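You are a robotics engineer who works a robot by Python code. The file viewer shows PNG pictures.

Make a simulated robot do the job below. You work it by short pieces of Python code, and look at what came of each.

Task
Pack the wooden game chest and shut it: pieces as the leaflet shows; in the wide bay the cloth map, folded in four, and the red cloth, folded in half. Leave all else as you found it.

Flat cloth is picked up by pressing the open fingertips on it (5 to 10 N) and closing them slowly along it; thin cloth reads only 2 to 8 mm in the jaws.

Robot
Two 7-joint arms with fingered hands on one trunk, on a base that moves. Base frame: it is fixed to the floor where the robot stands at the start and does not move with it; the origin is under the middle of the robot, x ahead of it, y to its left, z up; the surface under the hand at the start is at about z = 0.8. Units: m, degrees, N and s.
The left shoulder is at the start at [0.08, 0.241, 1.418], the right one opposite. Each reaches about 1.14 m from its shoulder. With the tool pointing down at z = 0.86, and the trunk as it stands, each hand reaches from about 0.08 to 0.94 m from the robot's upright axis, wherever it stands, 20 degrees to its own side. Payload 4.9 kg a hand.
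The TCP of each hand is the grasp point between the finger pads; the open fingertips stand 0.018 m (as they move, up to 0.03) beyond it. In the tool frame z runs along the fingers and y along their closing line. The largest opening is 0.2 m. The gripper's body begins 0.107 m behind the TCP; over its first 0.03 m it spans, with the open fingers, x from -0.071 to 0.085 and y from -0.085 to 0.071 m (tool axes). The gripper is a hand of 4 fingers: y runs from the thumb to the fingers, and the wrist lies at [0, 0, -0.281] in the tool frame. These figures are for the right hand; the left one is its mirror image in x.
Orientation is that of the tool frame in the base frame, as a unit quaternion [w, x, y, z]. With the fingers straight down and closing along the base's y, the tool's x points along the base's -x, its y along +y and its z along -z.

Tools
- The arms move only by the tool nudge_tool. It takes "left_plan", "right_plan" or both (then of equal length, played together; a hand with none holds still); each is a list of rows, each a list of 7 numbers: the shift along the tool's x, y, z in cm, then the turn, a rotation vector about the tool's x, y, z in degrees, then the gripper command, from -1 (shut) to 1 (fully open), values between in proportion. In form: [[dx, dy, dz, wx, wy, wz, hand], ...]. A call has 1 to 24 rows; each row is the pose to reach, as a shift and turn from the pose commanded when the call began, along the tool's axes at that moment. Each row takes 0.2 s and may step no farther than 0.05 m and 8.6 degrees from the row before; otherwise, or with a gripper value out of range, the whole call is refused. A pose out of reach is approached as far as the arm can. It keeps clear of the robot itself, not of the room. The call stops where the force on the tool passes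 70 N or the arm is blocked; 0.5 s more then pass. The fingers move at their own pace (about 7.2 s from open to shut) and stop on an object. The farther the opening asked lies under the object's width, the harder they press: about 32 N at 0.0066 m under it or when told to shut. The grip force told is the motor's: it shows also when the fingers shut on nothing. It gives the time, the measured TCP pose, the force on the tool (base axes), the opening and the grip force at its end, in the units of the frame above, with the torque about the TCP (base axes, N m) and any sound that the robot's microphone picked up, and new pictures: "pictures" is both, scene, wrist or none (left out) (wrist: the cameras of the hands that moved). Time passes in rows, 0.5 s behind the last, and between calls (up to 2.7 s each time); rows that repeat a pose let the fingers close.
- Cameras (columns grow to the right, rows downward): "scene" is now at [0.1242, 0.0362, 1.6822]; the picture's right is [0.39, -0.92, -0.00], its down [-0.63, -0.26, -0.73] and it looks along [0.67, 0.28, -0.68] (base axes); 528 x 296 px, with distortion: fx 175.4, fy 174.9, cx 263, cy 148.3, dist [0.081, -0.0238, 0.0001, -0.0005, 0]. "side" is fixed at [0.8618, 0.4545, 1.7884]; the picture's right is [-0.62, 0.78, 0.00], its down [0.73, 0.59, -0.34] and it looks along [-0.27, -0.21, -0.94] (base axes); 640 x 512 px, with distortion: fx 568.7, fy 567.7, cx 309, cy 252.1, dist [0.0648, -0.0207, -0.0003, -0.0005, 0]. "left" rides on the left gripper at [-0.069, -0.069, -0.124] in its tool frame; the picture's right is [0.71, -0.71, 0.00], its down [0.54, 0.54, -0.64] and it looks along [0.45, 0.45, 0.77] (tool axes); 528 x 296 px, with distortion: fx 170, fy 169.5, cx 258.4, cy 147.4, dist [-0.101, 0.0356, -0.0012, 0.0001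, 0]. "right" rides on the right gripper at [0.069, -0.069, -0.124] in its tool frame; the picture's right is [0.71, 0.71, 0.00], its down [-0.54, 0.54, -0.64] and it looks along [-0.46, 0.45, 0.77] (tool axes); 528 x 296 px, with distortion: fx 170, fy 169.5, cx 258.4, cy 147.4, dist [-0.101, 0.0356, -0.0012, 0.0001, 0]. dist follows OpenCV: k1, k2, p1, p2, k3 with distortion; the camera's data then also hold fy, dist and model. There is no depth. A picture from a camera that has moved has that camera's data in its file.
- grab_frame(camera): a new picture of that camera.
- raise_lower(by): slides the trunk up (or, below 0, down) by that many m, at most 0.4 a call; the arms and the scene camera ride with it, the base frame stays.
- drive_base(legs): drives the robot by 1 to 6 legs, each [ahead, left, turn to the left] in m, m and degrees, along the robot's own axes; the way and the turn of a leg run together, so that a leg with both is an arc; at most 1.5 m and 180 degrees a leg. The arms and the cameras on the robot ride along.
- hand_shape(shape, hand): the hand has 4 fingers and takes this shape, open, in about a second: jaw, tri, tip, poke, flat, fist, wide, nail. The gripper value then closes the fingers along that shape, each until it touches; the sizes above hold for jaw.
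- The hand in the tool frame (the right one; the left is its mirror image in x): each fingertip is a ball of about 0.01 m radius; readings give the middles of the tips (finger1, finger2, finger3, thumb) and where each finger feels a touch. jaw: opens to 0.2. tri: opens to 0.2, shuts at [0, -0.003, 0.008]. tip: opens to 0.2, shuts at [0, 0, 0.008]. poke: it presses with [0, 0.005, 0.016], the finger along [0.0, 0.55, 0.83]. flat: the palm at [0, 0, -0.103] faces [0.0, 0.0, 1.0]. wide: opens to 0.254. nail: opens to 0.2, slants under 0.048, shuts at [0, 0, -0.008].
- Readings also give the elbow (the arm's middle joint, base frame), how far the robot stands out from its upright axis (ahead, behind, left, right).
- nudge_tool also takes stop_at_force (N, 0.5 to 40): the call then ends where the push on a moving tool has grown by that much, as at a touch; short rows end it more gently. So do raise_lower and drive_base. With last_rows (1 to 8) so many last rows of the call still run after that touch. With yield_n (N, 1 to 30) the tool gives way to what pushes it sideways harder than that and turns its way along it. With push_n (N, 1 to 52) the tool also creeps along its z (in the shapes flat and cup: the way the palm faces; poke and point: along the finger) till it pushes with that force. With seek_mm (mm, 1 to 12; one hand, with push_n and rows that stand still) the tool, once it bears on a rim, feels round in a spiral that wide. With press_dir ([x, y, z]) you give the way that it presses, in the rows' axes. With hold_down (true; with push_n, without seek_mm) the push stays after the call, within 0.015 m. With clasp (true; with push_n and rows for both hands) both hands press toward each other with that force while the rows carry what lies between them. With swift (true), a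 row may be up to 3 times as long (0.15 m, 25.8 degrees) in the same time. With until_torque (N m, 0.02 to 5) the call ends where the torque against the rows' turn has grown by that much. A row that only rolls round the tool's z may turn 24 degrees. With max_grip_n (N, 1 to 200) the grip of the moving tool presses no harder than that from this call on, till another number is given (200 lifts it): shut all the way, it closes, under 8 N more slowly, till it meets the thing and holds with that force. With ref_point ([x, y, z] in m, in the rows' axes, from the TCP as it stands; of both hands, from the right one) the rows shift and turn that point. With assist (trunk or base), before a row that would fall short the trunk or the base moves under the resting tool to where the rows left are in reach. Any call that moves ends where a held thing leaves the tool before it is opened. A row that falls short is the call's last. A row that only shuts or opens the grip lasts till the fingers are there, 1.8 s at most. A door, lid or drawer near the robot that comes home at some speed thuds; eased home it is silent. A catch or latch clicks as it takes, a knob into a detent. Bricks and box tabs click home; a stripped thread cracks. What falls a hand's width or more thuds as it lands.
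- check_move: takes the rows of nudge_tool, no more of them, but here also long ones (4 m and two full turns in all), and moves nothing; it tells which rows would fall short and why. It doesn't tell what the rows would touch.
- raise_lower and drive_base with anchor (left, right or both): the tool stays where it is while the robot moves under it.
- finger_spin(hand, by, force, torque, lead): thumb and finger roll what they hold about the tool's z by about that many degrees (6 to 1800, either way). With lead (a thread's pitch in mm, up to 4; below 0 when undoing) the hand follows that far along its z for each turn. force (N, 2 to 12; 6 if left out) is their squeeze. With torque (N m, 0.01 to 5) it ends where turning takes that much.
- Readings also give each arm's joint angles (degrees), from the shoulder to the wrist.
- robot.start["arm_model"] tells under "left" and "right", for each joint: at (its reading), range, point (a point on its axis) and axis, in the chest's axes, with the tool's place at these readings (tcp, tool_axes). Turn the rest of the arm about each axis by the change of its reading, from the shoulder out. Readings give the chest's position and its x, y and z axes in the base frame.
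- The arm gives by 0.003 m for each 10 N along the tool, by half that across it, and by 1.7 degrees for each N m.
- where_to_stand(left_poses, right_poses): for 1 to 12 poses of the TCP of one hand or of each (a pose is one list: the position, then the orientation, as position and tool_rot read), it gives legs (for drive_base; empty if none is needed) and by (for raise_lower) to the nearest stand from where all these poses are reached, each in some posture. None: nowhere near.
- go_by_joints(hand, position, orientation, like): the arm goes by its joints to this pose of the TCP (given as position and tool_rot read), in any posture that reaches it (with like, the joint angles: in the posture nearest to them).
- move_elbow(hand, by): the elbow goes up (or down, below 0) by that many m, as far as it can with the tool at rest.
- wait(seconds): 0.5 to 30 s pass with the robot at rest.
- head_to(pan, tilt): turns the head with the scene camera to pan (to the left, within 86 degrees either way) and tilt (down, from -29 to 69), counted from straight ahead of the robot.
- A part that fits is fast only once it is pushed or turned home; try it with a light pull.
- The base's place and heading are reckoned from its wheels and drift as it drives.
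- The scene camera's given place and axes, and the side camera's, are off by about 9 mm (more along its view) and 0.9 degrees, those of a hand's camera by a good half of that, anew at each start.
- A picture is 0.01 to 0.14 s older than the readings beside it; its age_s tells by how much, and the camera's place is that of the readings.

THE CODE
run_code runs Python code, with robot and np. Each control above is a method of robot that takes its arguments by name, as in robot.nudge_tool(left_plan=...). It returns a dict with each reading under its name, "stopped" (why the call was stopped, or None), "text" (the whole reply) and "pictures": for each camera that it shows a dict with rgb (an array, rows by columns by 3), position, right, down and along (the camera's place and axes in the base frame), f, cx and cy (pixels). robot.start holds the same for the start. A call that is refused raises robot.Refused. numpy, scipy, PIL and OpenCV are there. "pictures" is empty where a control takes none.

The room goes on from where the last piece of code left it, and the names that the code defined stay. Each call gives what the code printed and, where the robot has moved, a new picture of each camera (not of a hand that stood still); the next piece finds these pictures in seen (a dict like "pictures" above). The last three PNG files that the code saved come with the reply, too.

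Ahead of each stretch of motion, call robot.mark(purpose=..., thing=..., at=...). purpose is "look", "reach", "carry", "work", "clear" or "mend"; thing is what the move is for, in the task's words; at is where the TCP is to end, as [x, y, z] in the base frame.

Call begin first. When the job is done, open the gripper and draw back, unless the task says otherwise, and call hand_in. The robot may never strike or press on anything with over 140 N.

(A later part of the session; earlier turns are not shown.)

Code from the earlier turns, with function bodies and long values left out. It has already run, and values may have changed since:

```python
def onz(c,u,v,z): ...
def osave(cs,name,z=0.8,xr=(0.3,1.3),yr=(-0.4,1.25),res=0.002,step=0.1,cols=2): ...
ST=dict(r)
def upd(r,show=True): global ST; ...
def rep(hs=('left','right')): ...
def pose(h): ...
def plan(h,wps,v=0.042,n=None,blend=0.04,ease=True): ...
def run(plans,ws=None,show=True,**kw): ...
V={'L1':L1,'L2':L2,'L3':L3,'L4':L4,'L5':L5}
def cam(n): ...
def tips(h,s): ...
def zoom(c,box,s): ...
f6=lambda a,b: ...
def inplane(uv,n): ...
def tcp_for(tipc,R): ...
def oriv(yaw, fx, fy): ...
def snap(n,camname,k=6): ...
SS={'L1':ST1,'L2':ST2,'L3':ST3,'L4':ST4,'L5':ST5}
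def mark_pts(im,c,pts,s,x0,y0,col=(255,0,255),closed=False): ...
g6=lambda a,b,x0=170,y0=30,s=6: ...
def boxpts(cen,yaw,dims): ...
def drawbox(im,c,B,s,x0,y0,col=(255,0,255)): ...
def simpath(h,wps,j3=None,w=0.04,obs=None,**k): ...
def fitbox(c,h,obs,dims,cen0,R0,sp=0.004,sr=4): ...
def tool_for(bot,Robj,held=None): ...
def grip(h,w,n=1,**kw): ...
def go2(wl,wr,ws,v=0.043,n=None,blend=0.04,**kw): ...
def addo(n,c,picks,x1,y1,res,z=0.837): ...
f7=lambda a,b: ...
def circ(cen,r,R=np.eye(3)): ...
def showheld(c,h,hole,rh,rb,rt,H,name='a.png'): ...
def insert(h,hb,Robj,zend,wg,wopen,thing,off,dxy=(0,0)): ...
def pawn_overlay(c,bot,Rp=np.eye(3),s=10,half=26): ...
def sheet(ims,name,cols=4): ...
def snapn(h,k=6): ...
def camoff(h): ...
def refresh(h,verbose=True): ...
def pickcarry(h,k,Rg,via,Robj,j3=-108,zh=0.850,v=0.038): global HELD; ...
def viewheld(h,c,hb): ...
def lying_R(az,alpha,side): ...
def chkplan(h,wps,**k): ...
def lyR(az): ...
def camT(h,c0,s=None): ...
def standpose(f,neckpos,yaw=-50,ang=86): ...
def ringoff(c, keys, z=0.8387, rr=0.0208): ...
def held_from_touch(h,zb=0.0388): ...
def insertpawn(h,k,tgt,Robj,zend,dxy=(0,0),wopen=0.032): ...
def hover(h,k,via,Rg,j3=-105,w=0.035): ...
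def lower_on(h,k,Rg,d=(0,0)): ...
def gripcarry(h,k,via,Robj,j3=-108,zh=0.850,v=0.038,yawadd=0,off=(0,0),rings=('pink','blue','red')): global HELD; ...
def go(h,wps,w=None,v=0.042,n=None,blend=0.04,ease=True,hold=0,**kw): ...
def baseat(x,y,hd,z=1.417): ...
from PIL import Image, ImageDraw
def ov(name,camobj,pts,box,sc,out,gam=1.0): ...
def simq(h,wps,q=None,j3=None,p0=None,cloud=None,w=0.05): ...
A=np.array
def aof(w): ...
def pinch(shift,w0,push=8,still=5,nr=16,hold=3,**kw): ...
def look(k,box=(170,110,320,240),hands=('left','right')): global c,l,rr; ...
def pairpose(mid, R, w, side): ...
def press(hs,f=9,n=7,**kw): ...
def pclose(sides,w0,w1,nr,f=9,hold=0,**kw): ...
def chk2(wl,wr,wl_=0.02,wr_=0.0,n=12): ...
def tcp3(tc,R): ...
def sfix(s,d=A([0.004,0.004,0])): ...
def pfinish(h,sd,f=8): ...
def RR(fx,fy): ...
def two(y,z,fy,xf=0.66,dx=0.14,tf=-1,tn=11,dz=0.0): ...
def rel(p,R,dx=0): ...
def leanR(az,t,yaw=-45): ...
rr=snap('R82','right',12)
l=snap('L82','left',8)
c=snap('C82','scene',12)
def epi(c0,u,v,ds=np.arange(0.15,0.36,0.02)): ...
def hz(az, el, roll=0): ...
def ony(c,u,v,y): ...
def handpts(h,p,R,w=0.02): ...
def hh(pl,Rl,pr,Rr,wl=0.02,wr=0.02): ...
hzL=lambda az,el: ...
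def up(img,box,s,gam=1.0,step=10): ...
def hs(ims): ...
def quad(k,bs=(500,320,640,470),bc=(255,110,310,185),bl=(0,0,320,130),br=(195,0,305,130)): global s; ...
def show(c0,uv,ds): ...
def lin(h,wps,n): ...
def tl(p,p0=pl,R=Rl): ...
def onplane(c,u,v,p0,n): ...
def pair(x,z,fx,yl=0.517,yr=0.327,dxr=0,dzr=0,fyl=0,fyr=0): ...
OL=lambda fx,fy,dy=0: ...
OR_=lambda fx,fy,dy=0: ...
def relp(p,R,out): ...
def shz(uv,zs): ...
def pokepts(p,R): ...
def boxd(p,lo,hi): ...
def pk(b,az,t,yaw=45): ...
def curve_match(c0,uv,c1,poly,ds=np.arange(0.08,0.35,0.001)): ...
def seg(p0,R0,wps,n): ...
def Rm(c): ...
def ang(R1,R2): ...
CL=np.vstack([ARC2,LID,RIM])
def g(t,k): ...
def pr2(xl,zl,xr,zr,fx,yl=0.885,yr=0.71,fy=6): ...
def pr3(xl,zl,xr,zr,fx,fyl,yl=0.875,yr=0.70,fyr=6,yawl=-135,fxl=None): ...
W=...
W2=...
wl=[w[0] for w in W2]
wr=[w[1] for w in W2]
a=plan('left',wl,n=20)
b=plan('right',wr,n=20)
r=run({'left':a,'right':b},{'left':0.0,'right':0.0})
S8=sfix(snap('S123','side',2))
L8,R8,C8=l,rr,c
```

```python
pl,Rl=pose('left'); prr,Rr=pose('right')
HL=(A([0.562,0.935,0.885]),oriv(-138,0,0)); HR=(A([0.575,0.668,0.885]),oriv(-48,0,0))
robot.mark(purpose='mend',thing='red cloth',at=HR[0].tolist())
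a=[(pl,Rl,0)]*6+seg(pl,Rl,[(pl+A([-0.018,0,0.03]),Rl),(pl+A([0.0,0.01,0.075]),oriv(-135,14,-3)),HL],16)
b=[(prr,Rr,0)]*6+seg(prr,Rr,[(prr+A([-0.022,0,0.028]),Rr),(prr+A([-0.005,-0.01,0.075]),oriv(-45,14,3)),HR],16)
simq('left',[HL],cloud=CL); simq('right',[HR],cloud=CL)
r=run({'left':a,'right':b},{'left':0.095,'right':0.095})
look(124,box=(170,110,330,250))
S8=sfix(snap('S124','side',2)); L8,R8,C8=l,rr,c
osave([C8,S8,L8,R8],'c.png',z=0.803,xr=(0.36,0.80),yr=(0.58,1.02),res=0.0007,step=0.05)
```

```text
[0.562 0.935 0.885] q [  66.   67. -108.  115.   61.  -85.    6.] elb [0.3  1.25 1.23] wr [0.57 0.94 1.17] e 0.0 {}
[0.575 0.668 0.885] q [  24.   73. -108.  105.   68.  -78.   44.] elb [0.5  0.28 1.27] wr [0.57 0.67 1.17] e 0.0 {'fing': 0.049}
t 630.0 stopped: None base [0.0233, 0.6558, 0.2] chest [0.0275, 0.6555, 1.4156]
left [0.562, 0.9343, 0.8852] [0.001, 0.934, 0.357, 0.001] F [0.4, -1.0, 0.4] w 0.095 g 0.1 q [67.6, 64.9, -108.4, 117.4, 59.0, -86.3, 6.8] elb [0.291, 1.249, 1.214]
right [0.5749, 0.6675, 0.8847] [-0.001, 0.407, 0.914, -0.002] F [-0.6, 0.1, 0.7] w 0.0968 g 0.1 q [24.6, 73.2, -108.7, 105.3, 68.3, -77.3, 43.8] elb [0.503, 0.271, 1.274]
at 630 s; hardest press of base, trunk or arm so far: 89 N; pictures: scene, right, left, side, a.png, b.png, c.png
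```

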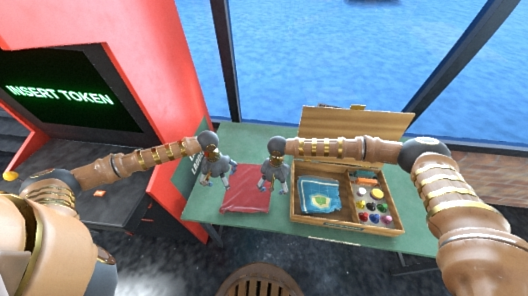

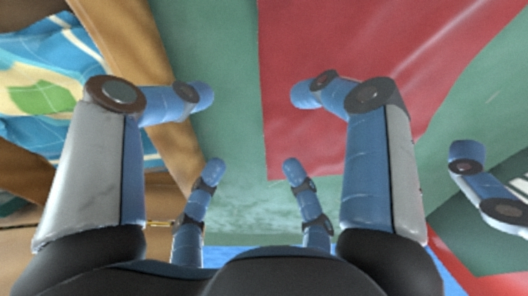

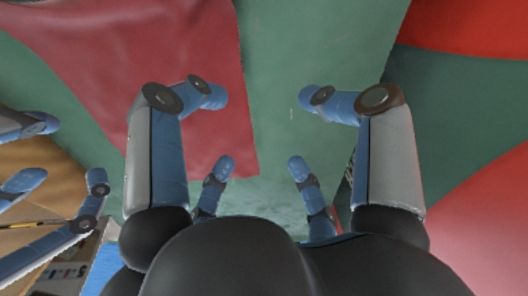

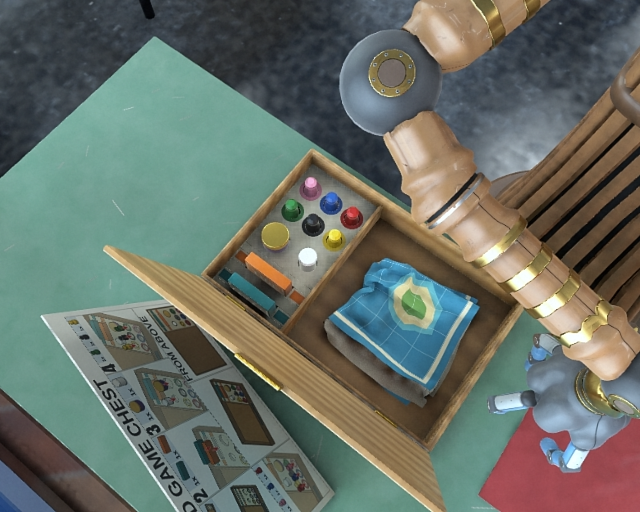

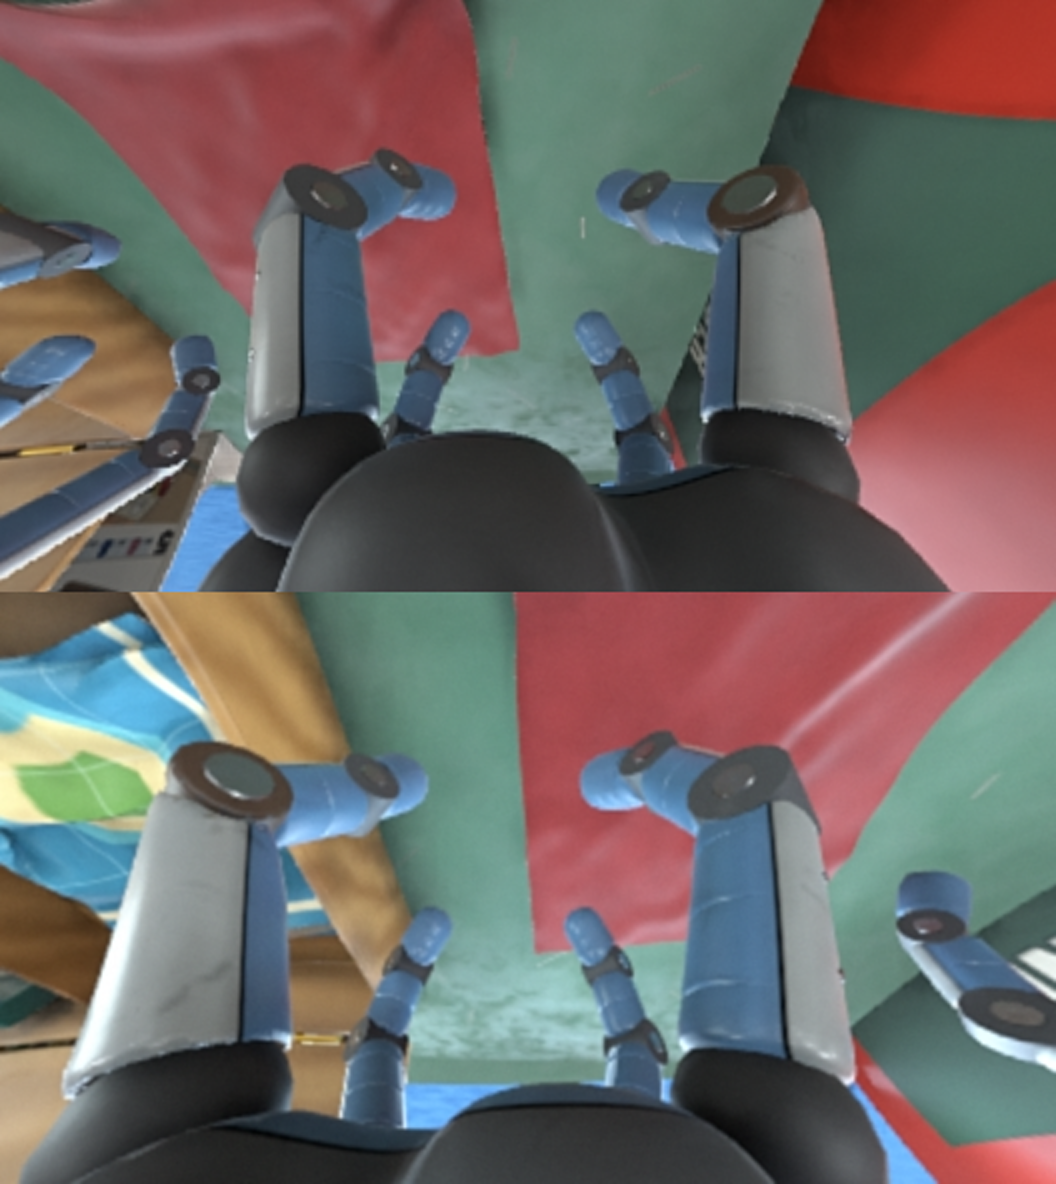

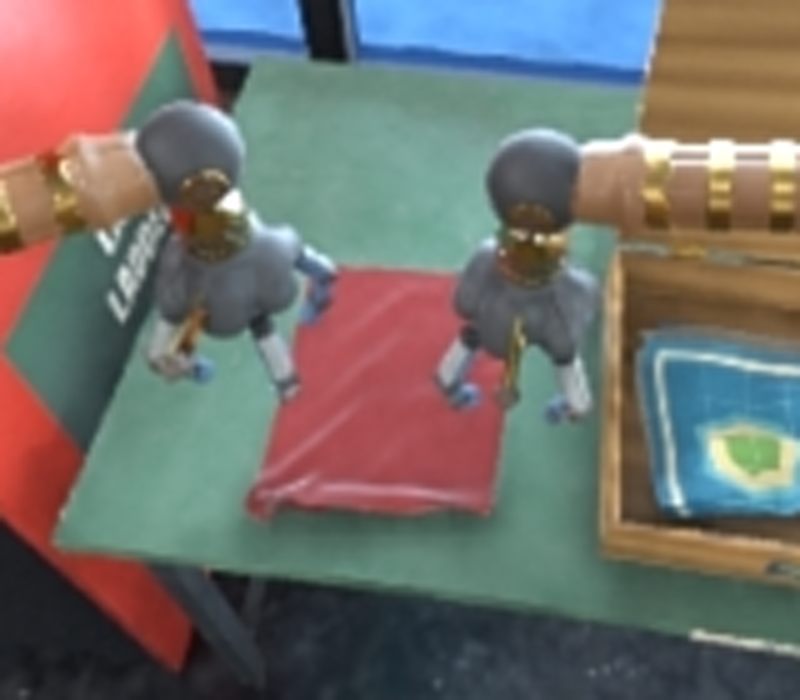

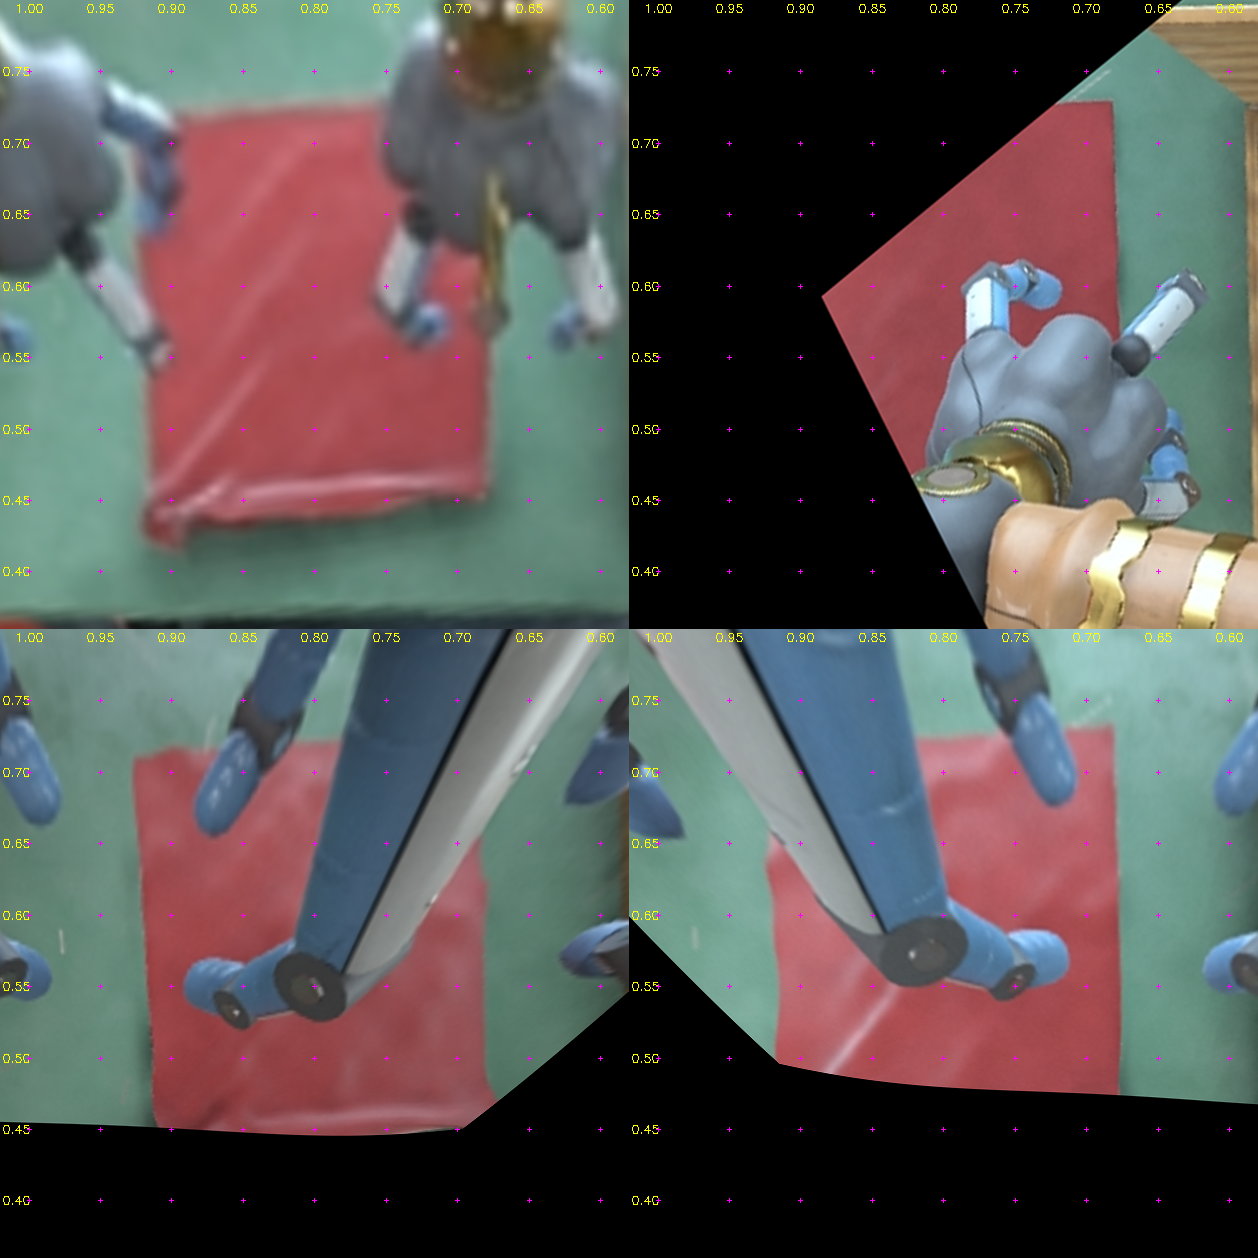

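```python
ks=[(k,SS[k]['clock']) for k in V if k in SS and k[0] in 'CLR' and (200<SS[k]['clock']<240 or 375<SS[k]['clock']<392)]
print(ks)
sel=[k for k,t in ks if k[0]=='C' and t<240][:2]+[k for k,t in ks if k[0] in 'CL' and t>375][-6:]
print(sel)
osave([cam(k) for k in sel],'a.png',z=0.802,xr=(0.66,1.10),yr=(0.60,1.10),res=0.001,step=0.05,cols=4)
```

```text
[('L40', 211.4), ('L41', 224.8), ('L42', 224.8), ('L43', 228.0), ('L44', 234.7), ('L45', 235.7), ('C40', 212.9), ('C41', 224.8), ('R41', 224.8), ('C42', 224.8), ('R42', 224.8), ('R43', 228.0), ('C43', 228.0), ('R44', 234.7), ('C44', 234.7), ('R45', 235.7), ('C45', 235.7), ('L46', 239.0), ('R46', 239.0), ('C46', 239.0), ('L71', 377.5), ('R71', 377.5), ('C71', 377.5), ('L72', 380.9), ('R72', 380.9), ('C72', 380.9), ('L73', 386.0), ('R73', 386.0), ('C73', 386.0), ('L74', 388.1)]
['C40', 'C41', 'C71', 'L72', 'C72', 'L73', 'C73', 'L74']
at 630 s; hardest press of base, trunk or arm so far: 89 N; pictures: none, as the robot has not moved
```

View /tmp/a.png

```text
The path /tmp/a.png does not exist. Please provide a valid path.
```

```python
import os; print(os.getcwd())
osave([cam(k) for k in ['C40','C71','C72','L73','C73','L74']],'m1.png',z=0.802,xr=(0.66,1.10),yr=(0.60,1.10),res=0.001,step=0.05,cols=3)
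Image.open('m1.png').save('m2.png')
```

```text
/workdir/runs/start0
at 630 s; hardest press of base, trunk or arm so far: 89 N; pictures: m1.png, m2.png
```

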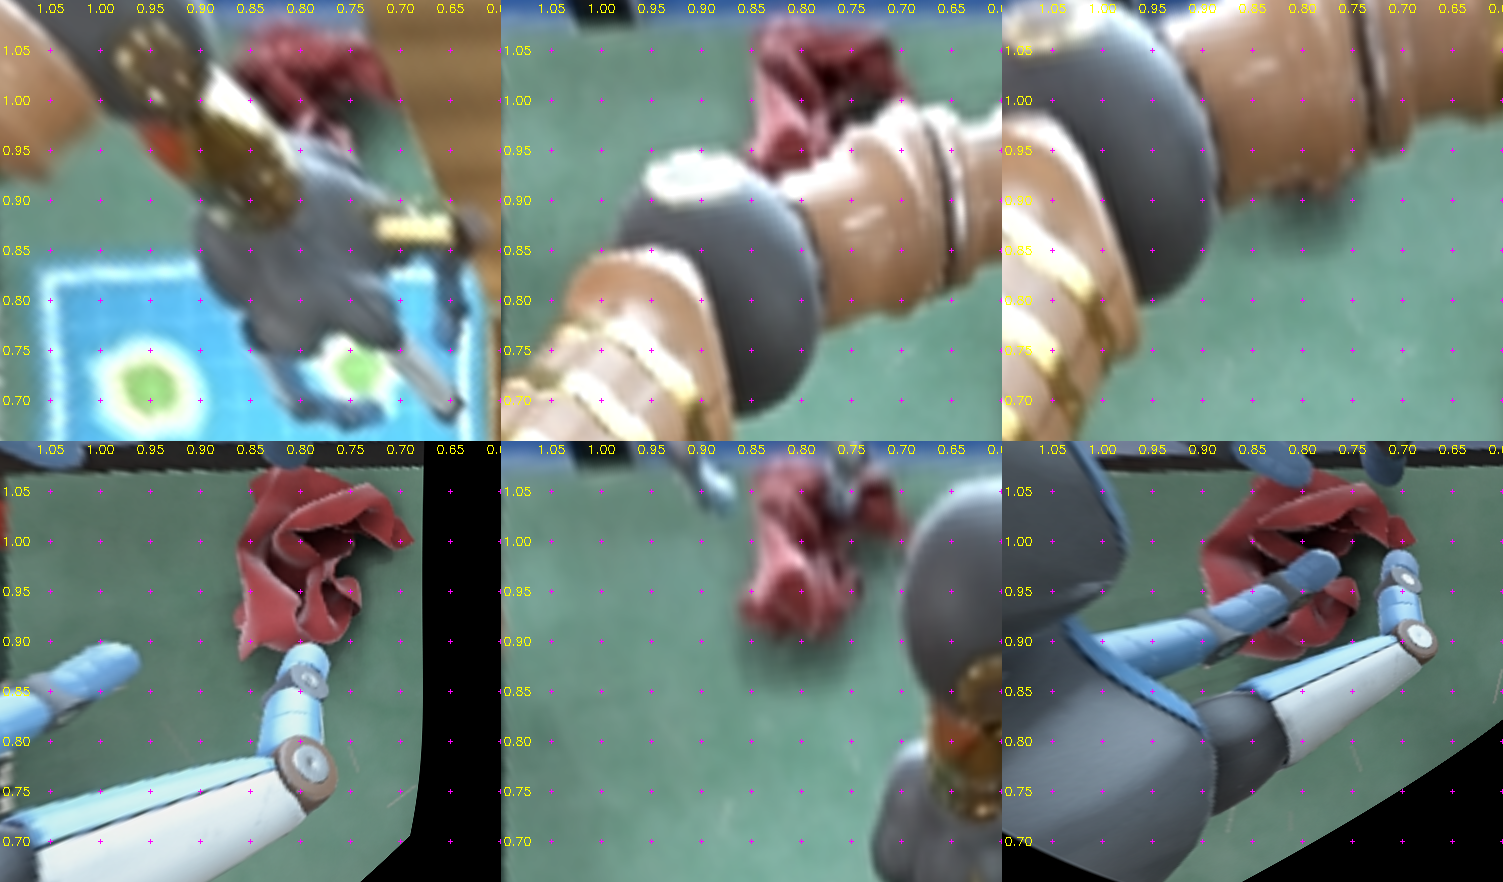

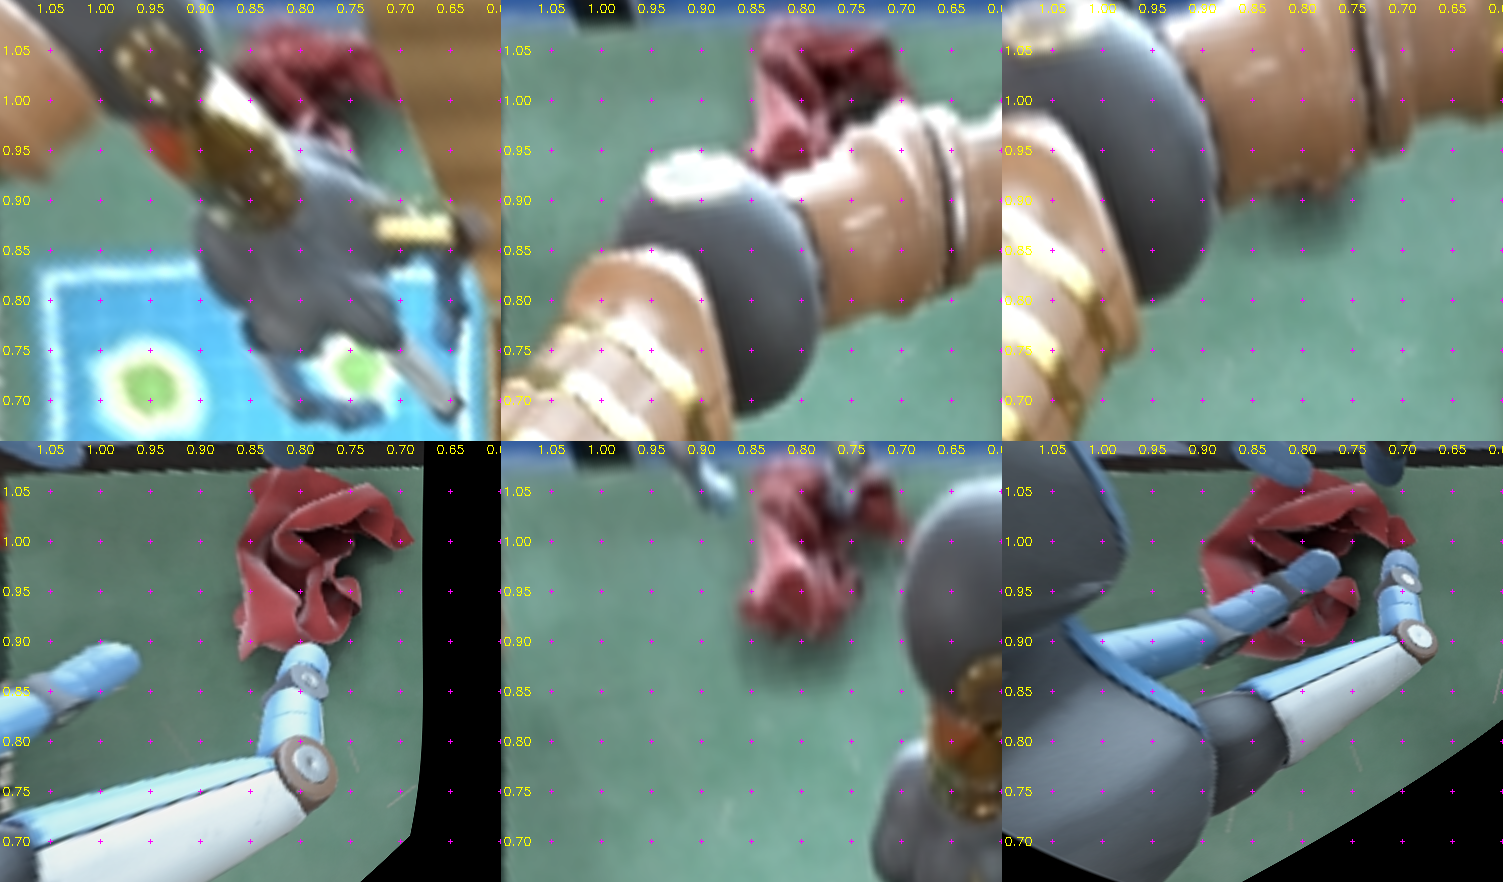

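```python
c=snap('C125','scene',24)
Image.fromarray(up(V['C125']['rgb'],(210,180,280,222),18,1.0,5)).save('m1.png')
osave([c],'m2.png',z=0.803,xr=(0.38,0.76),yr=(0.62,0.98),res=0.0004,step=0.02)
for k,uv in [('R124',(267.5,180)),]:
    print(k,onz(cam(k),*uv,0.802))
print(onz(cam('L124'),259,174.5,0.802), onz(S8,479.5,494.5,0.802))
```

```text
R124 [0.73316742 0.68186462 0.802     ]
[0.71083827 0.92659251 0.802     ] [0.72770889 0.68451369 0.802     ]
at 630 s; hardest press of base, trunk or arm so far: 89 N; pictures: t.png, m1.png, m2.png
```

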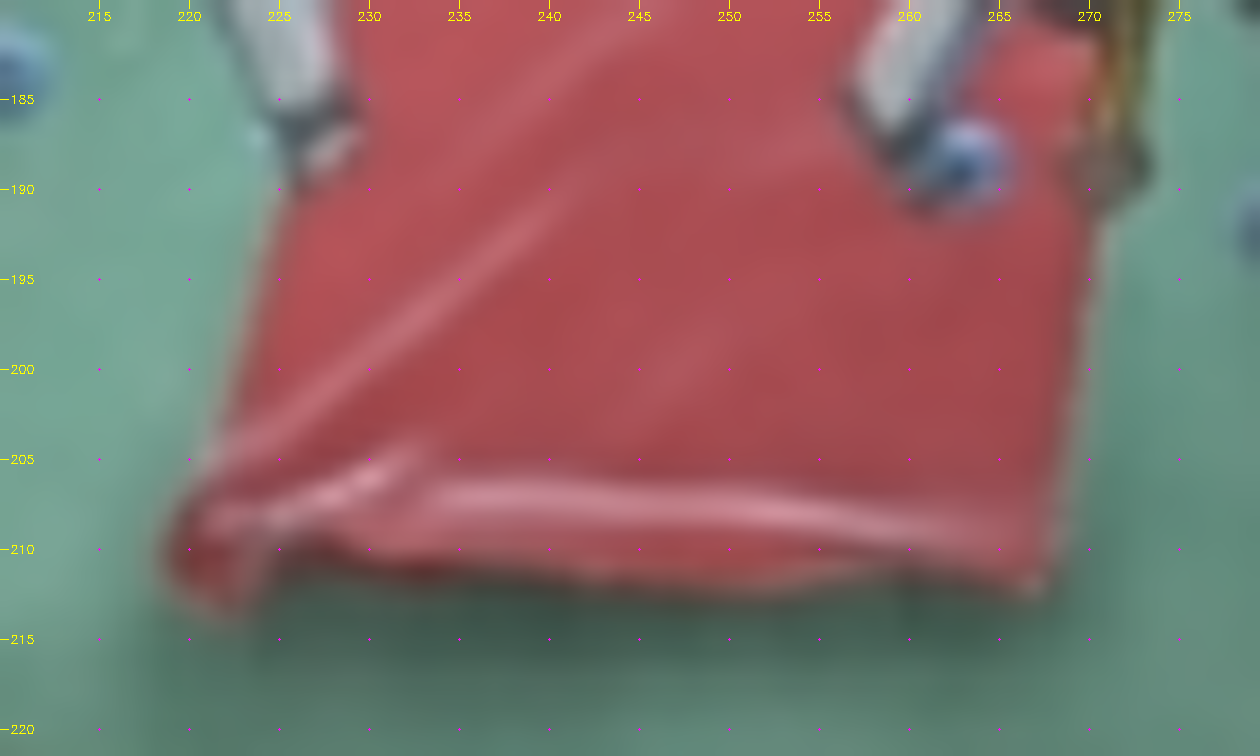

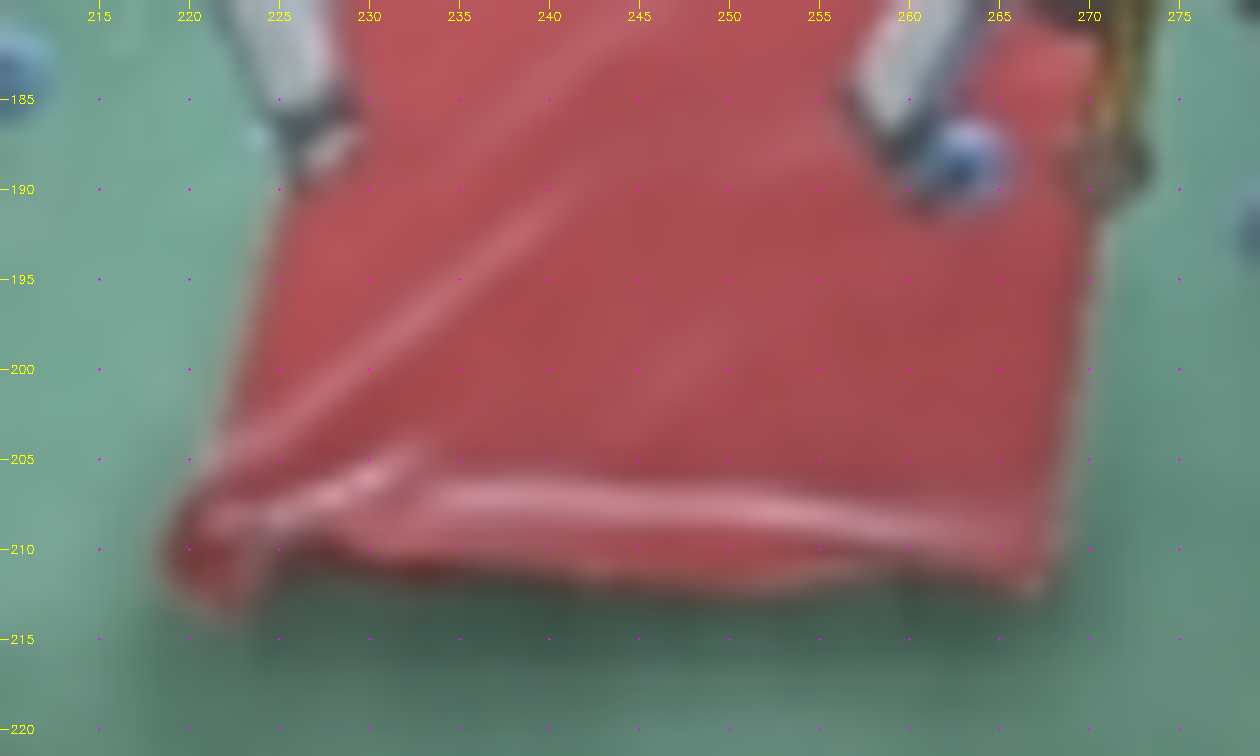

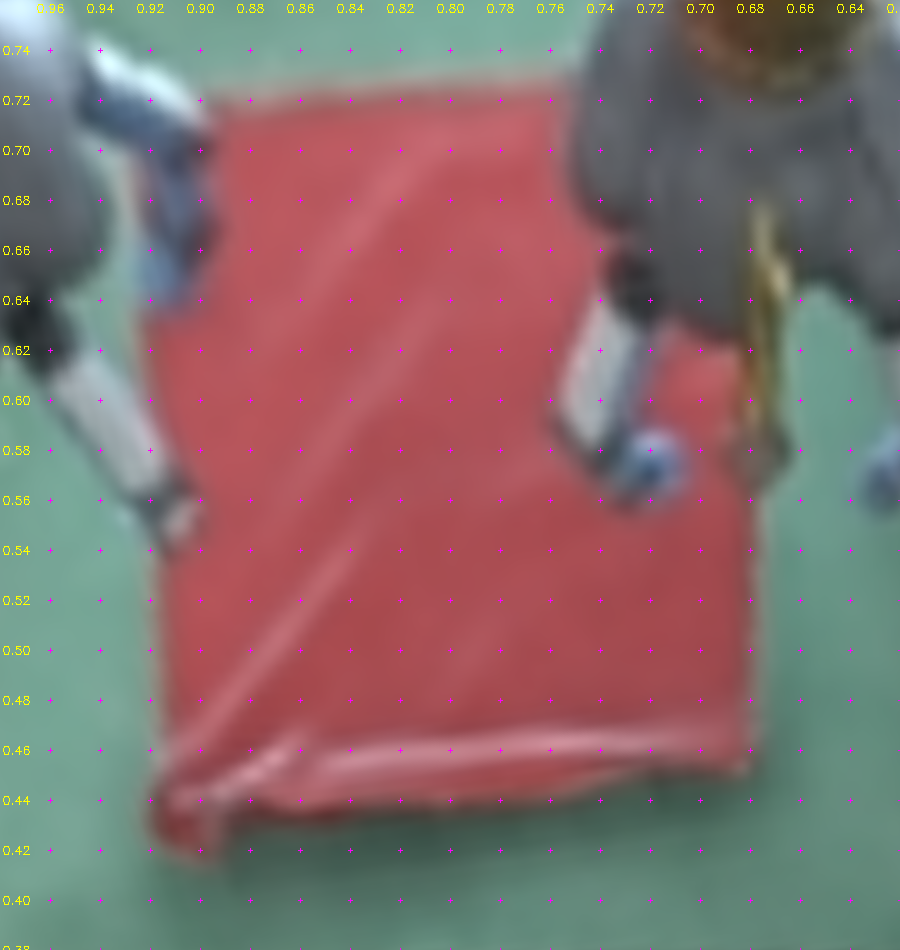

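```python
RLp=oriv(-131,0,2.5); RRp=oriv(-41,0,-2.5)
mL=A([0.556,0.885,0.82]); mR=A([0.571,0.708,0.82])
pL=pairpose(mL,RLp,0.095,[0,-1,0]); pR=pairpose(mR,RRp,0.0965,[0,1,0])
pL[2]=pR[2]=0.831
print(pL,pR,hh(pL,RLp,pR,RRp,0.095,0.095))
robot.mark(purpose='reach',thing='red cloth',at=pR.tolist())
r=go2([(pL,RLp)],[(pR,RRp)],{'left':None,'right':None},n=5)
r=press(('left','right'),f=9,n=7)
print(tips('left',ST).round(3),tips('right',ST).round(3))
print([l for l in r['text'].split('\n') if 'touch' in l or 'mean' in l])
look(126,box=(170,110,330,250))
```

```text
[0.55321312 0.92446733 0.831     ] [0.57382387 0.66800414 0.831     ] 0.0985100280918247
t 631.4 stopped: None base [0.0233, 0.6558, 0.2] chest [0.0278, 0.6553, 1.4146]
left [0.5538, 0.9246, 0.8307] [-0.02, 0.911, 0.412, 0.009] F [-0.6, -1.2, 0.7] w 0.095 g 0.1 q [66.3, 60.4, -112.3, 113.9, 52.3, -86.2, 14.4] elb [0.29, 1.228, 1.18]
right [0.5736, 0.6678, 0.8309] [0.008, 0.35, 0.937, -0.02] F [-0.9, -0.9, 1.3] w 0.0968 g 0.0 q [21.6, 71.1, -112.8, 100.2, 65.8, -74.7, 37.1] elb [0.504, 0.294, 1.255]
t 633.2 stopped: None base [0.0233, 0.6558, 0.2] chest [0.0272, 0.6553, 1.4147]
left [0.5537, 0.9244, 0.8216] [-0.019, 0.911, 0.412, 0.008] F [0.4, -2.3, 5.6] w 0.0951 g 0.2 q [66.4, 59.8, -112.9, 112.9, 51.8, -85.3, 13.8] elb [0.288, 1.226, 1.176]
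right [0.5739, 0.6676, 0.8214] [0.009, 0.35, 0.936, -0.019] F [0.8, 0.5, 4.5] w 0.0967 g 0.1 q [21.6, 70.3, -113.2, 99.3, 65.0, -74.1, 36.9] elb [0.502, 0.295, 1.249]
[[0.516 0.882 0.811]
 [0.596 0.888 0.811]
 [0.591 0.967 0.816]
 [0.511 0.962 0.816]] [[0.531 0.705 0.811]
 [0.612 0.711 0.812]
 [0.618 0.629 0.815]
 [0.536 0.623 0.815]]
['left_mean force: [0.3, -2.45, 2.53]', 'right_mean force: [-0.07, -0.59, 1.83]']
at 633 s; hardest press of base, trunk or arm so far: 89 N; pictures: scene, right, left, side, a.png, b.png
```

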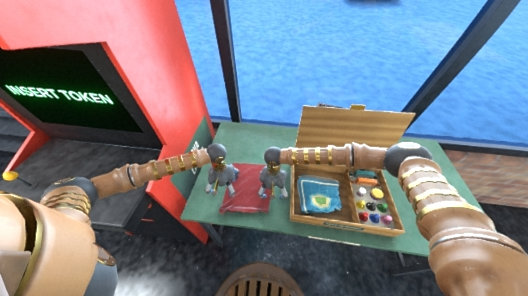

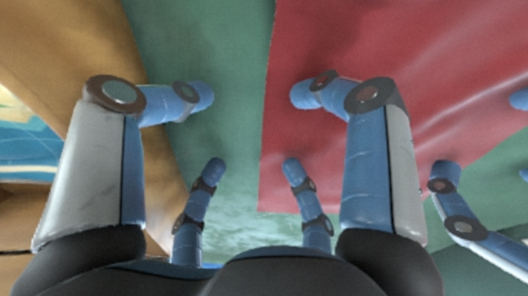

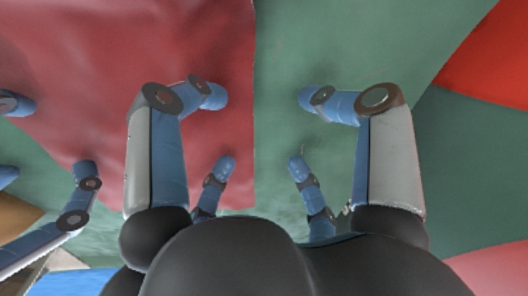

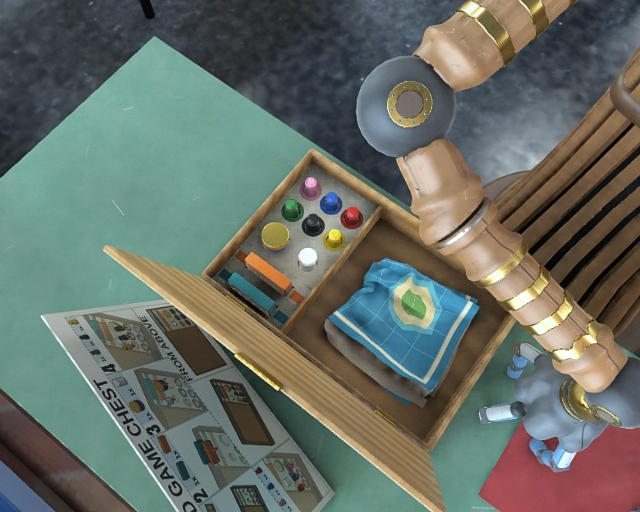

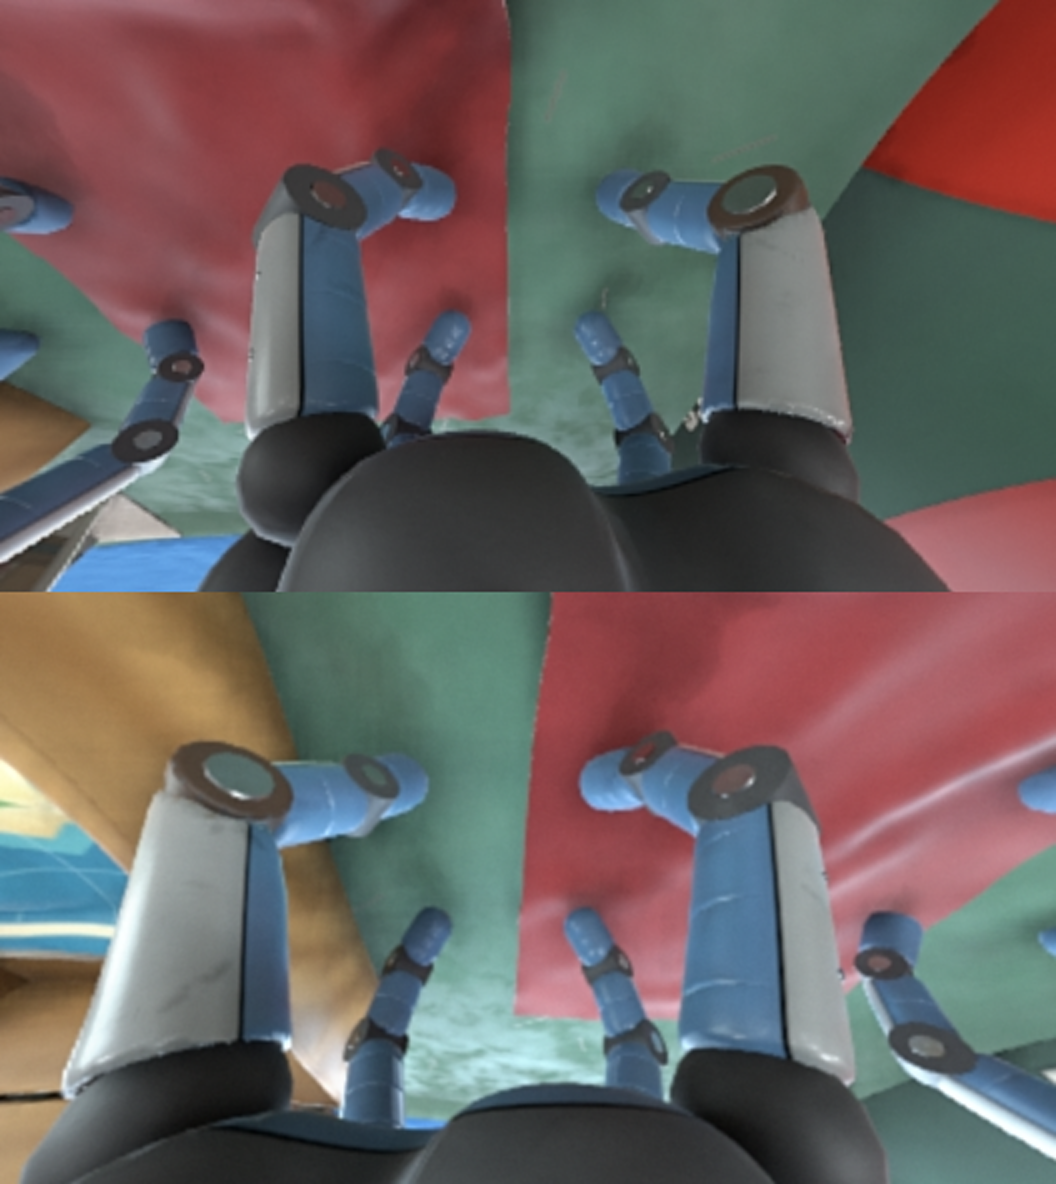

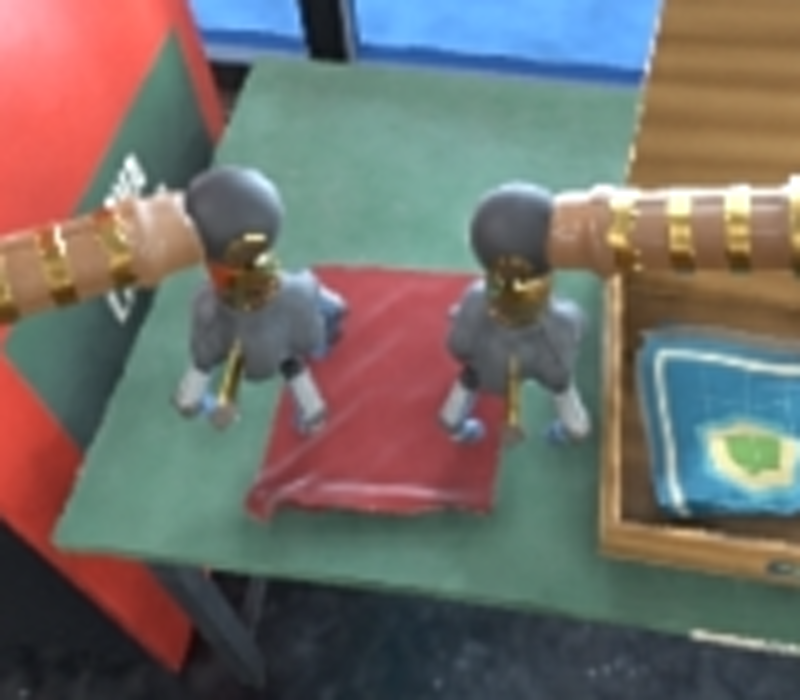

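```python
plans={}; wss={}
for h,sd,w0 in (('left',[0,-1,0],0.095),('right',[0,1,0],0.0965)):
    p,R=pose(h); p00=pairpose([0,0,0],R,w0,sd)
    wsq=[0.095]*3+list(np.linspace(0.095,0.03,16)[1:])
    plans[h]=[(p+(pairpose([0,0,0],R,w,sd)-pairpose([0,0,0],R,0.095,sd)),R,0) for w in wsq]; wss[h]=wsq
r=run(plans,wss,push_n=9)
print(tips('left',ST).round(3),tips('right',ST).round(3))
look(127,box=(170,110,330,250))
```

```text
t 637.3 stopped: None base [0.0233, 0.6559, 0.2] chest [0.0276, 0.6555, 1.4145]
left [0.555, 0.9028, 0.8141] [-0.02, 0.911, 0.412, 0.009] F [1.0, -1.7, 2.5] w 0.0345 g 24.9 q [64.0, 58.4, -112.7, 112.1, 50.5, -85.9, 15.7] elb [0.3, 1.212, 1.166]
right [0.5725, 0.691, 0.8157] [0.008, 0.35, 0.937, -0.02] F [-0.4, -0.2, 1.8] w 0.0328 g 20.9 q [18.7, 69.1, -112.0, 97.0, 64.9, -74.6, 37.4] elb [0.504, 0.317, 1.241]
[[0.546 0.898 0.814]
 [0.564 0.897 0.813]
 [0.561 0.91  0.816]
 [0.543 0.914 0.813]] [[0.564 0.693 0.815]
 [0.579 0.703 0.813]
 [0.58  0.684 0.816]
 [0.562 0.68  0.815]]
at 639 s; hardest press of base, trunk or arm so far: 89 N; pictures: scene, right, left, side, a.png, b.png
```

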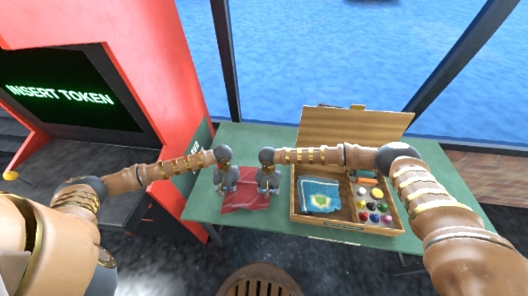

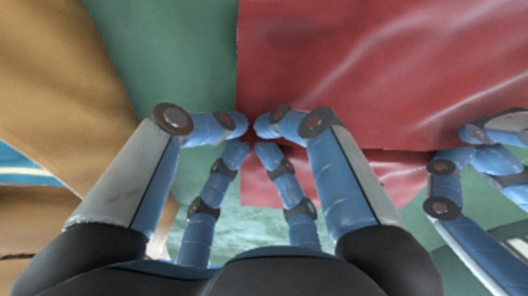

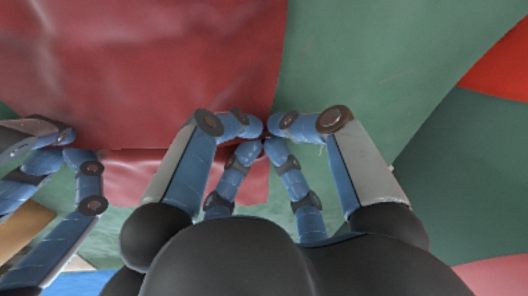

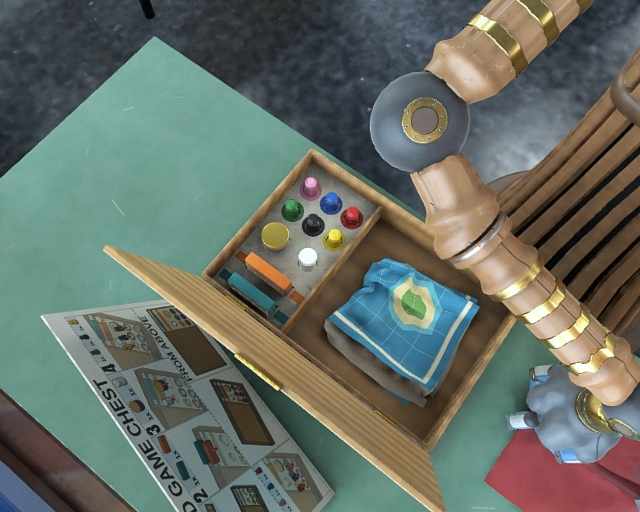

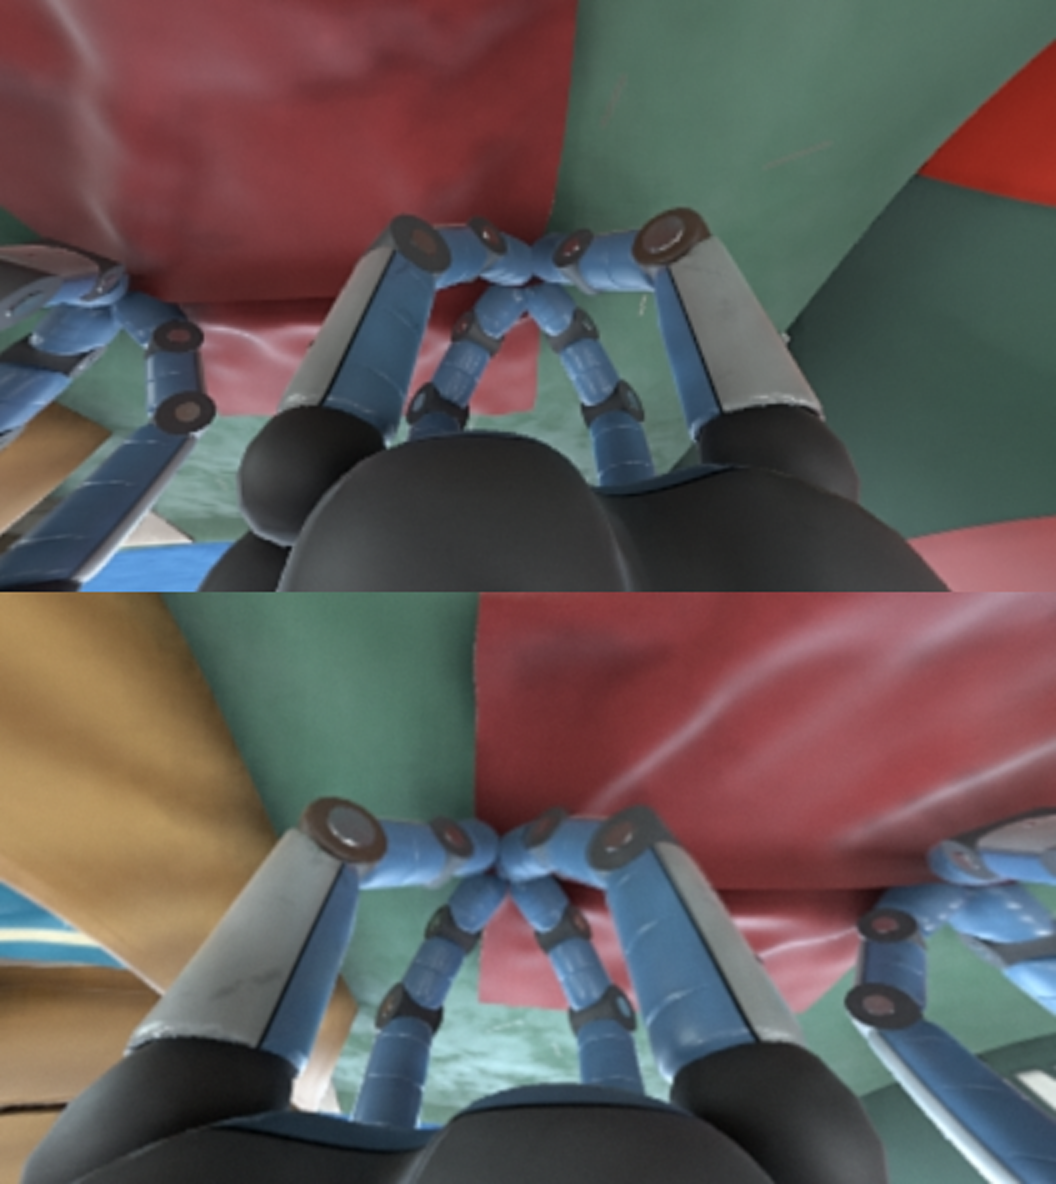

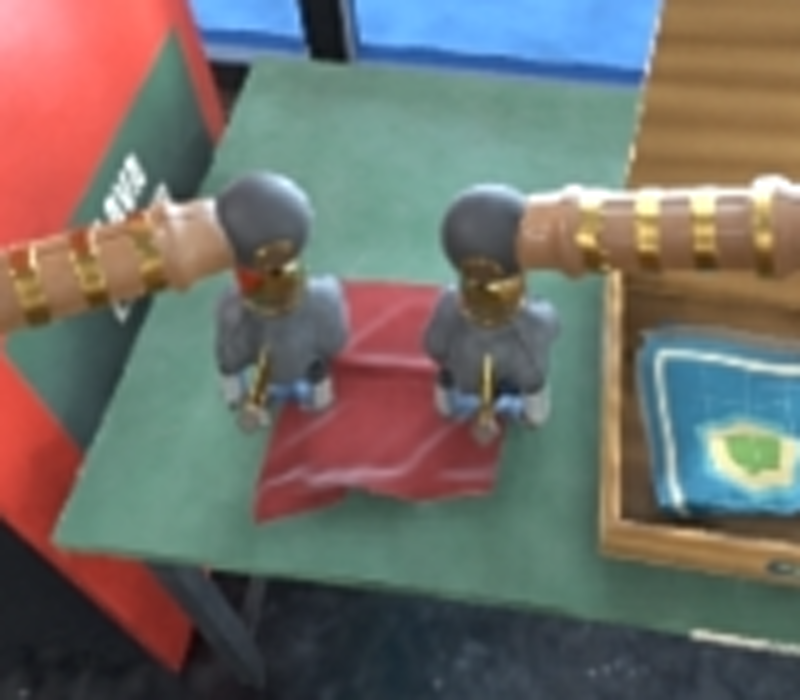

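```python
pl,Rl=pose('left'); prr,Rr=pose('right')
robot.mark(purpose='work',thing='red cloth',at=(prr+A([0,0,0.05])).tolist())
zs=[0,0,0,0,0.002,0.006,0.013,0.023,0.035,0.045,0.05]
a=[(pl+A([0,-0.002*z/0.05,z]),Rl,0) for z in zs]; b=[(prr+A([0,0.002*z/0.05,z]),Rr,0) for z in zs]
r=run({'left':a,'right':b},{'left':0.0,'right':0.0})
look(128,box=(170,110,330,250))
```

```text
t 641.8 stopped: None base [0.0233, 0.6558, 0.2] chest [0.0279, 0.6555, 1.4151]
left [0.5548, 0.8999, 0.8633] [-0.02, 0.911, 0.412, 0.009] F [1.4, -1.9, -0.2] w 0.0218 g 25.4 q [63.8, 60.4, -109.0, 116.7, 53.8, -90.3, 17.4] elb [0.306, 1.22, 1.183]
right [0.5726, 0.693, 0.8646] [0.008, 0.35, 0.937, -0.02] F [0.0, 0.5, 0.7] w 0.0233 g 25.0 q [19.3, 72.3, -109.4, 101.2, 67.7, -77.8, 38.8] elb [0.513, 0.31, 1.266]
at 643 s; hardest press of base, trunk or arm so far: 89 N; pictures: scene, right, left, side, a.png, b.png
```

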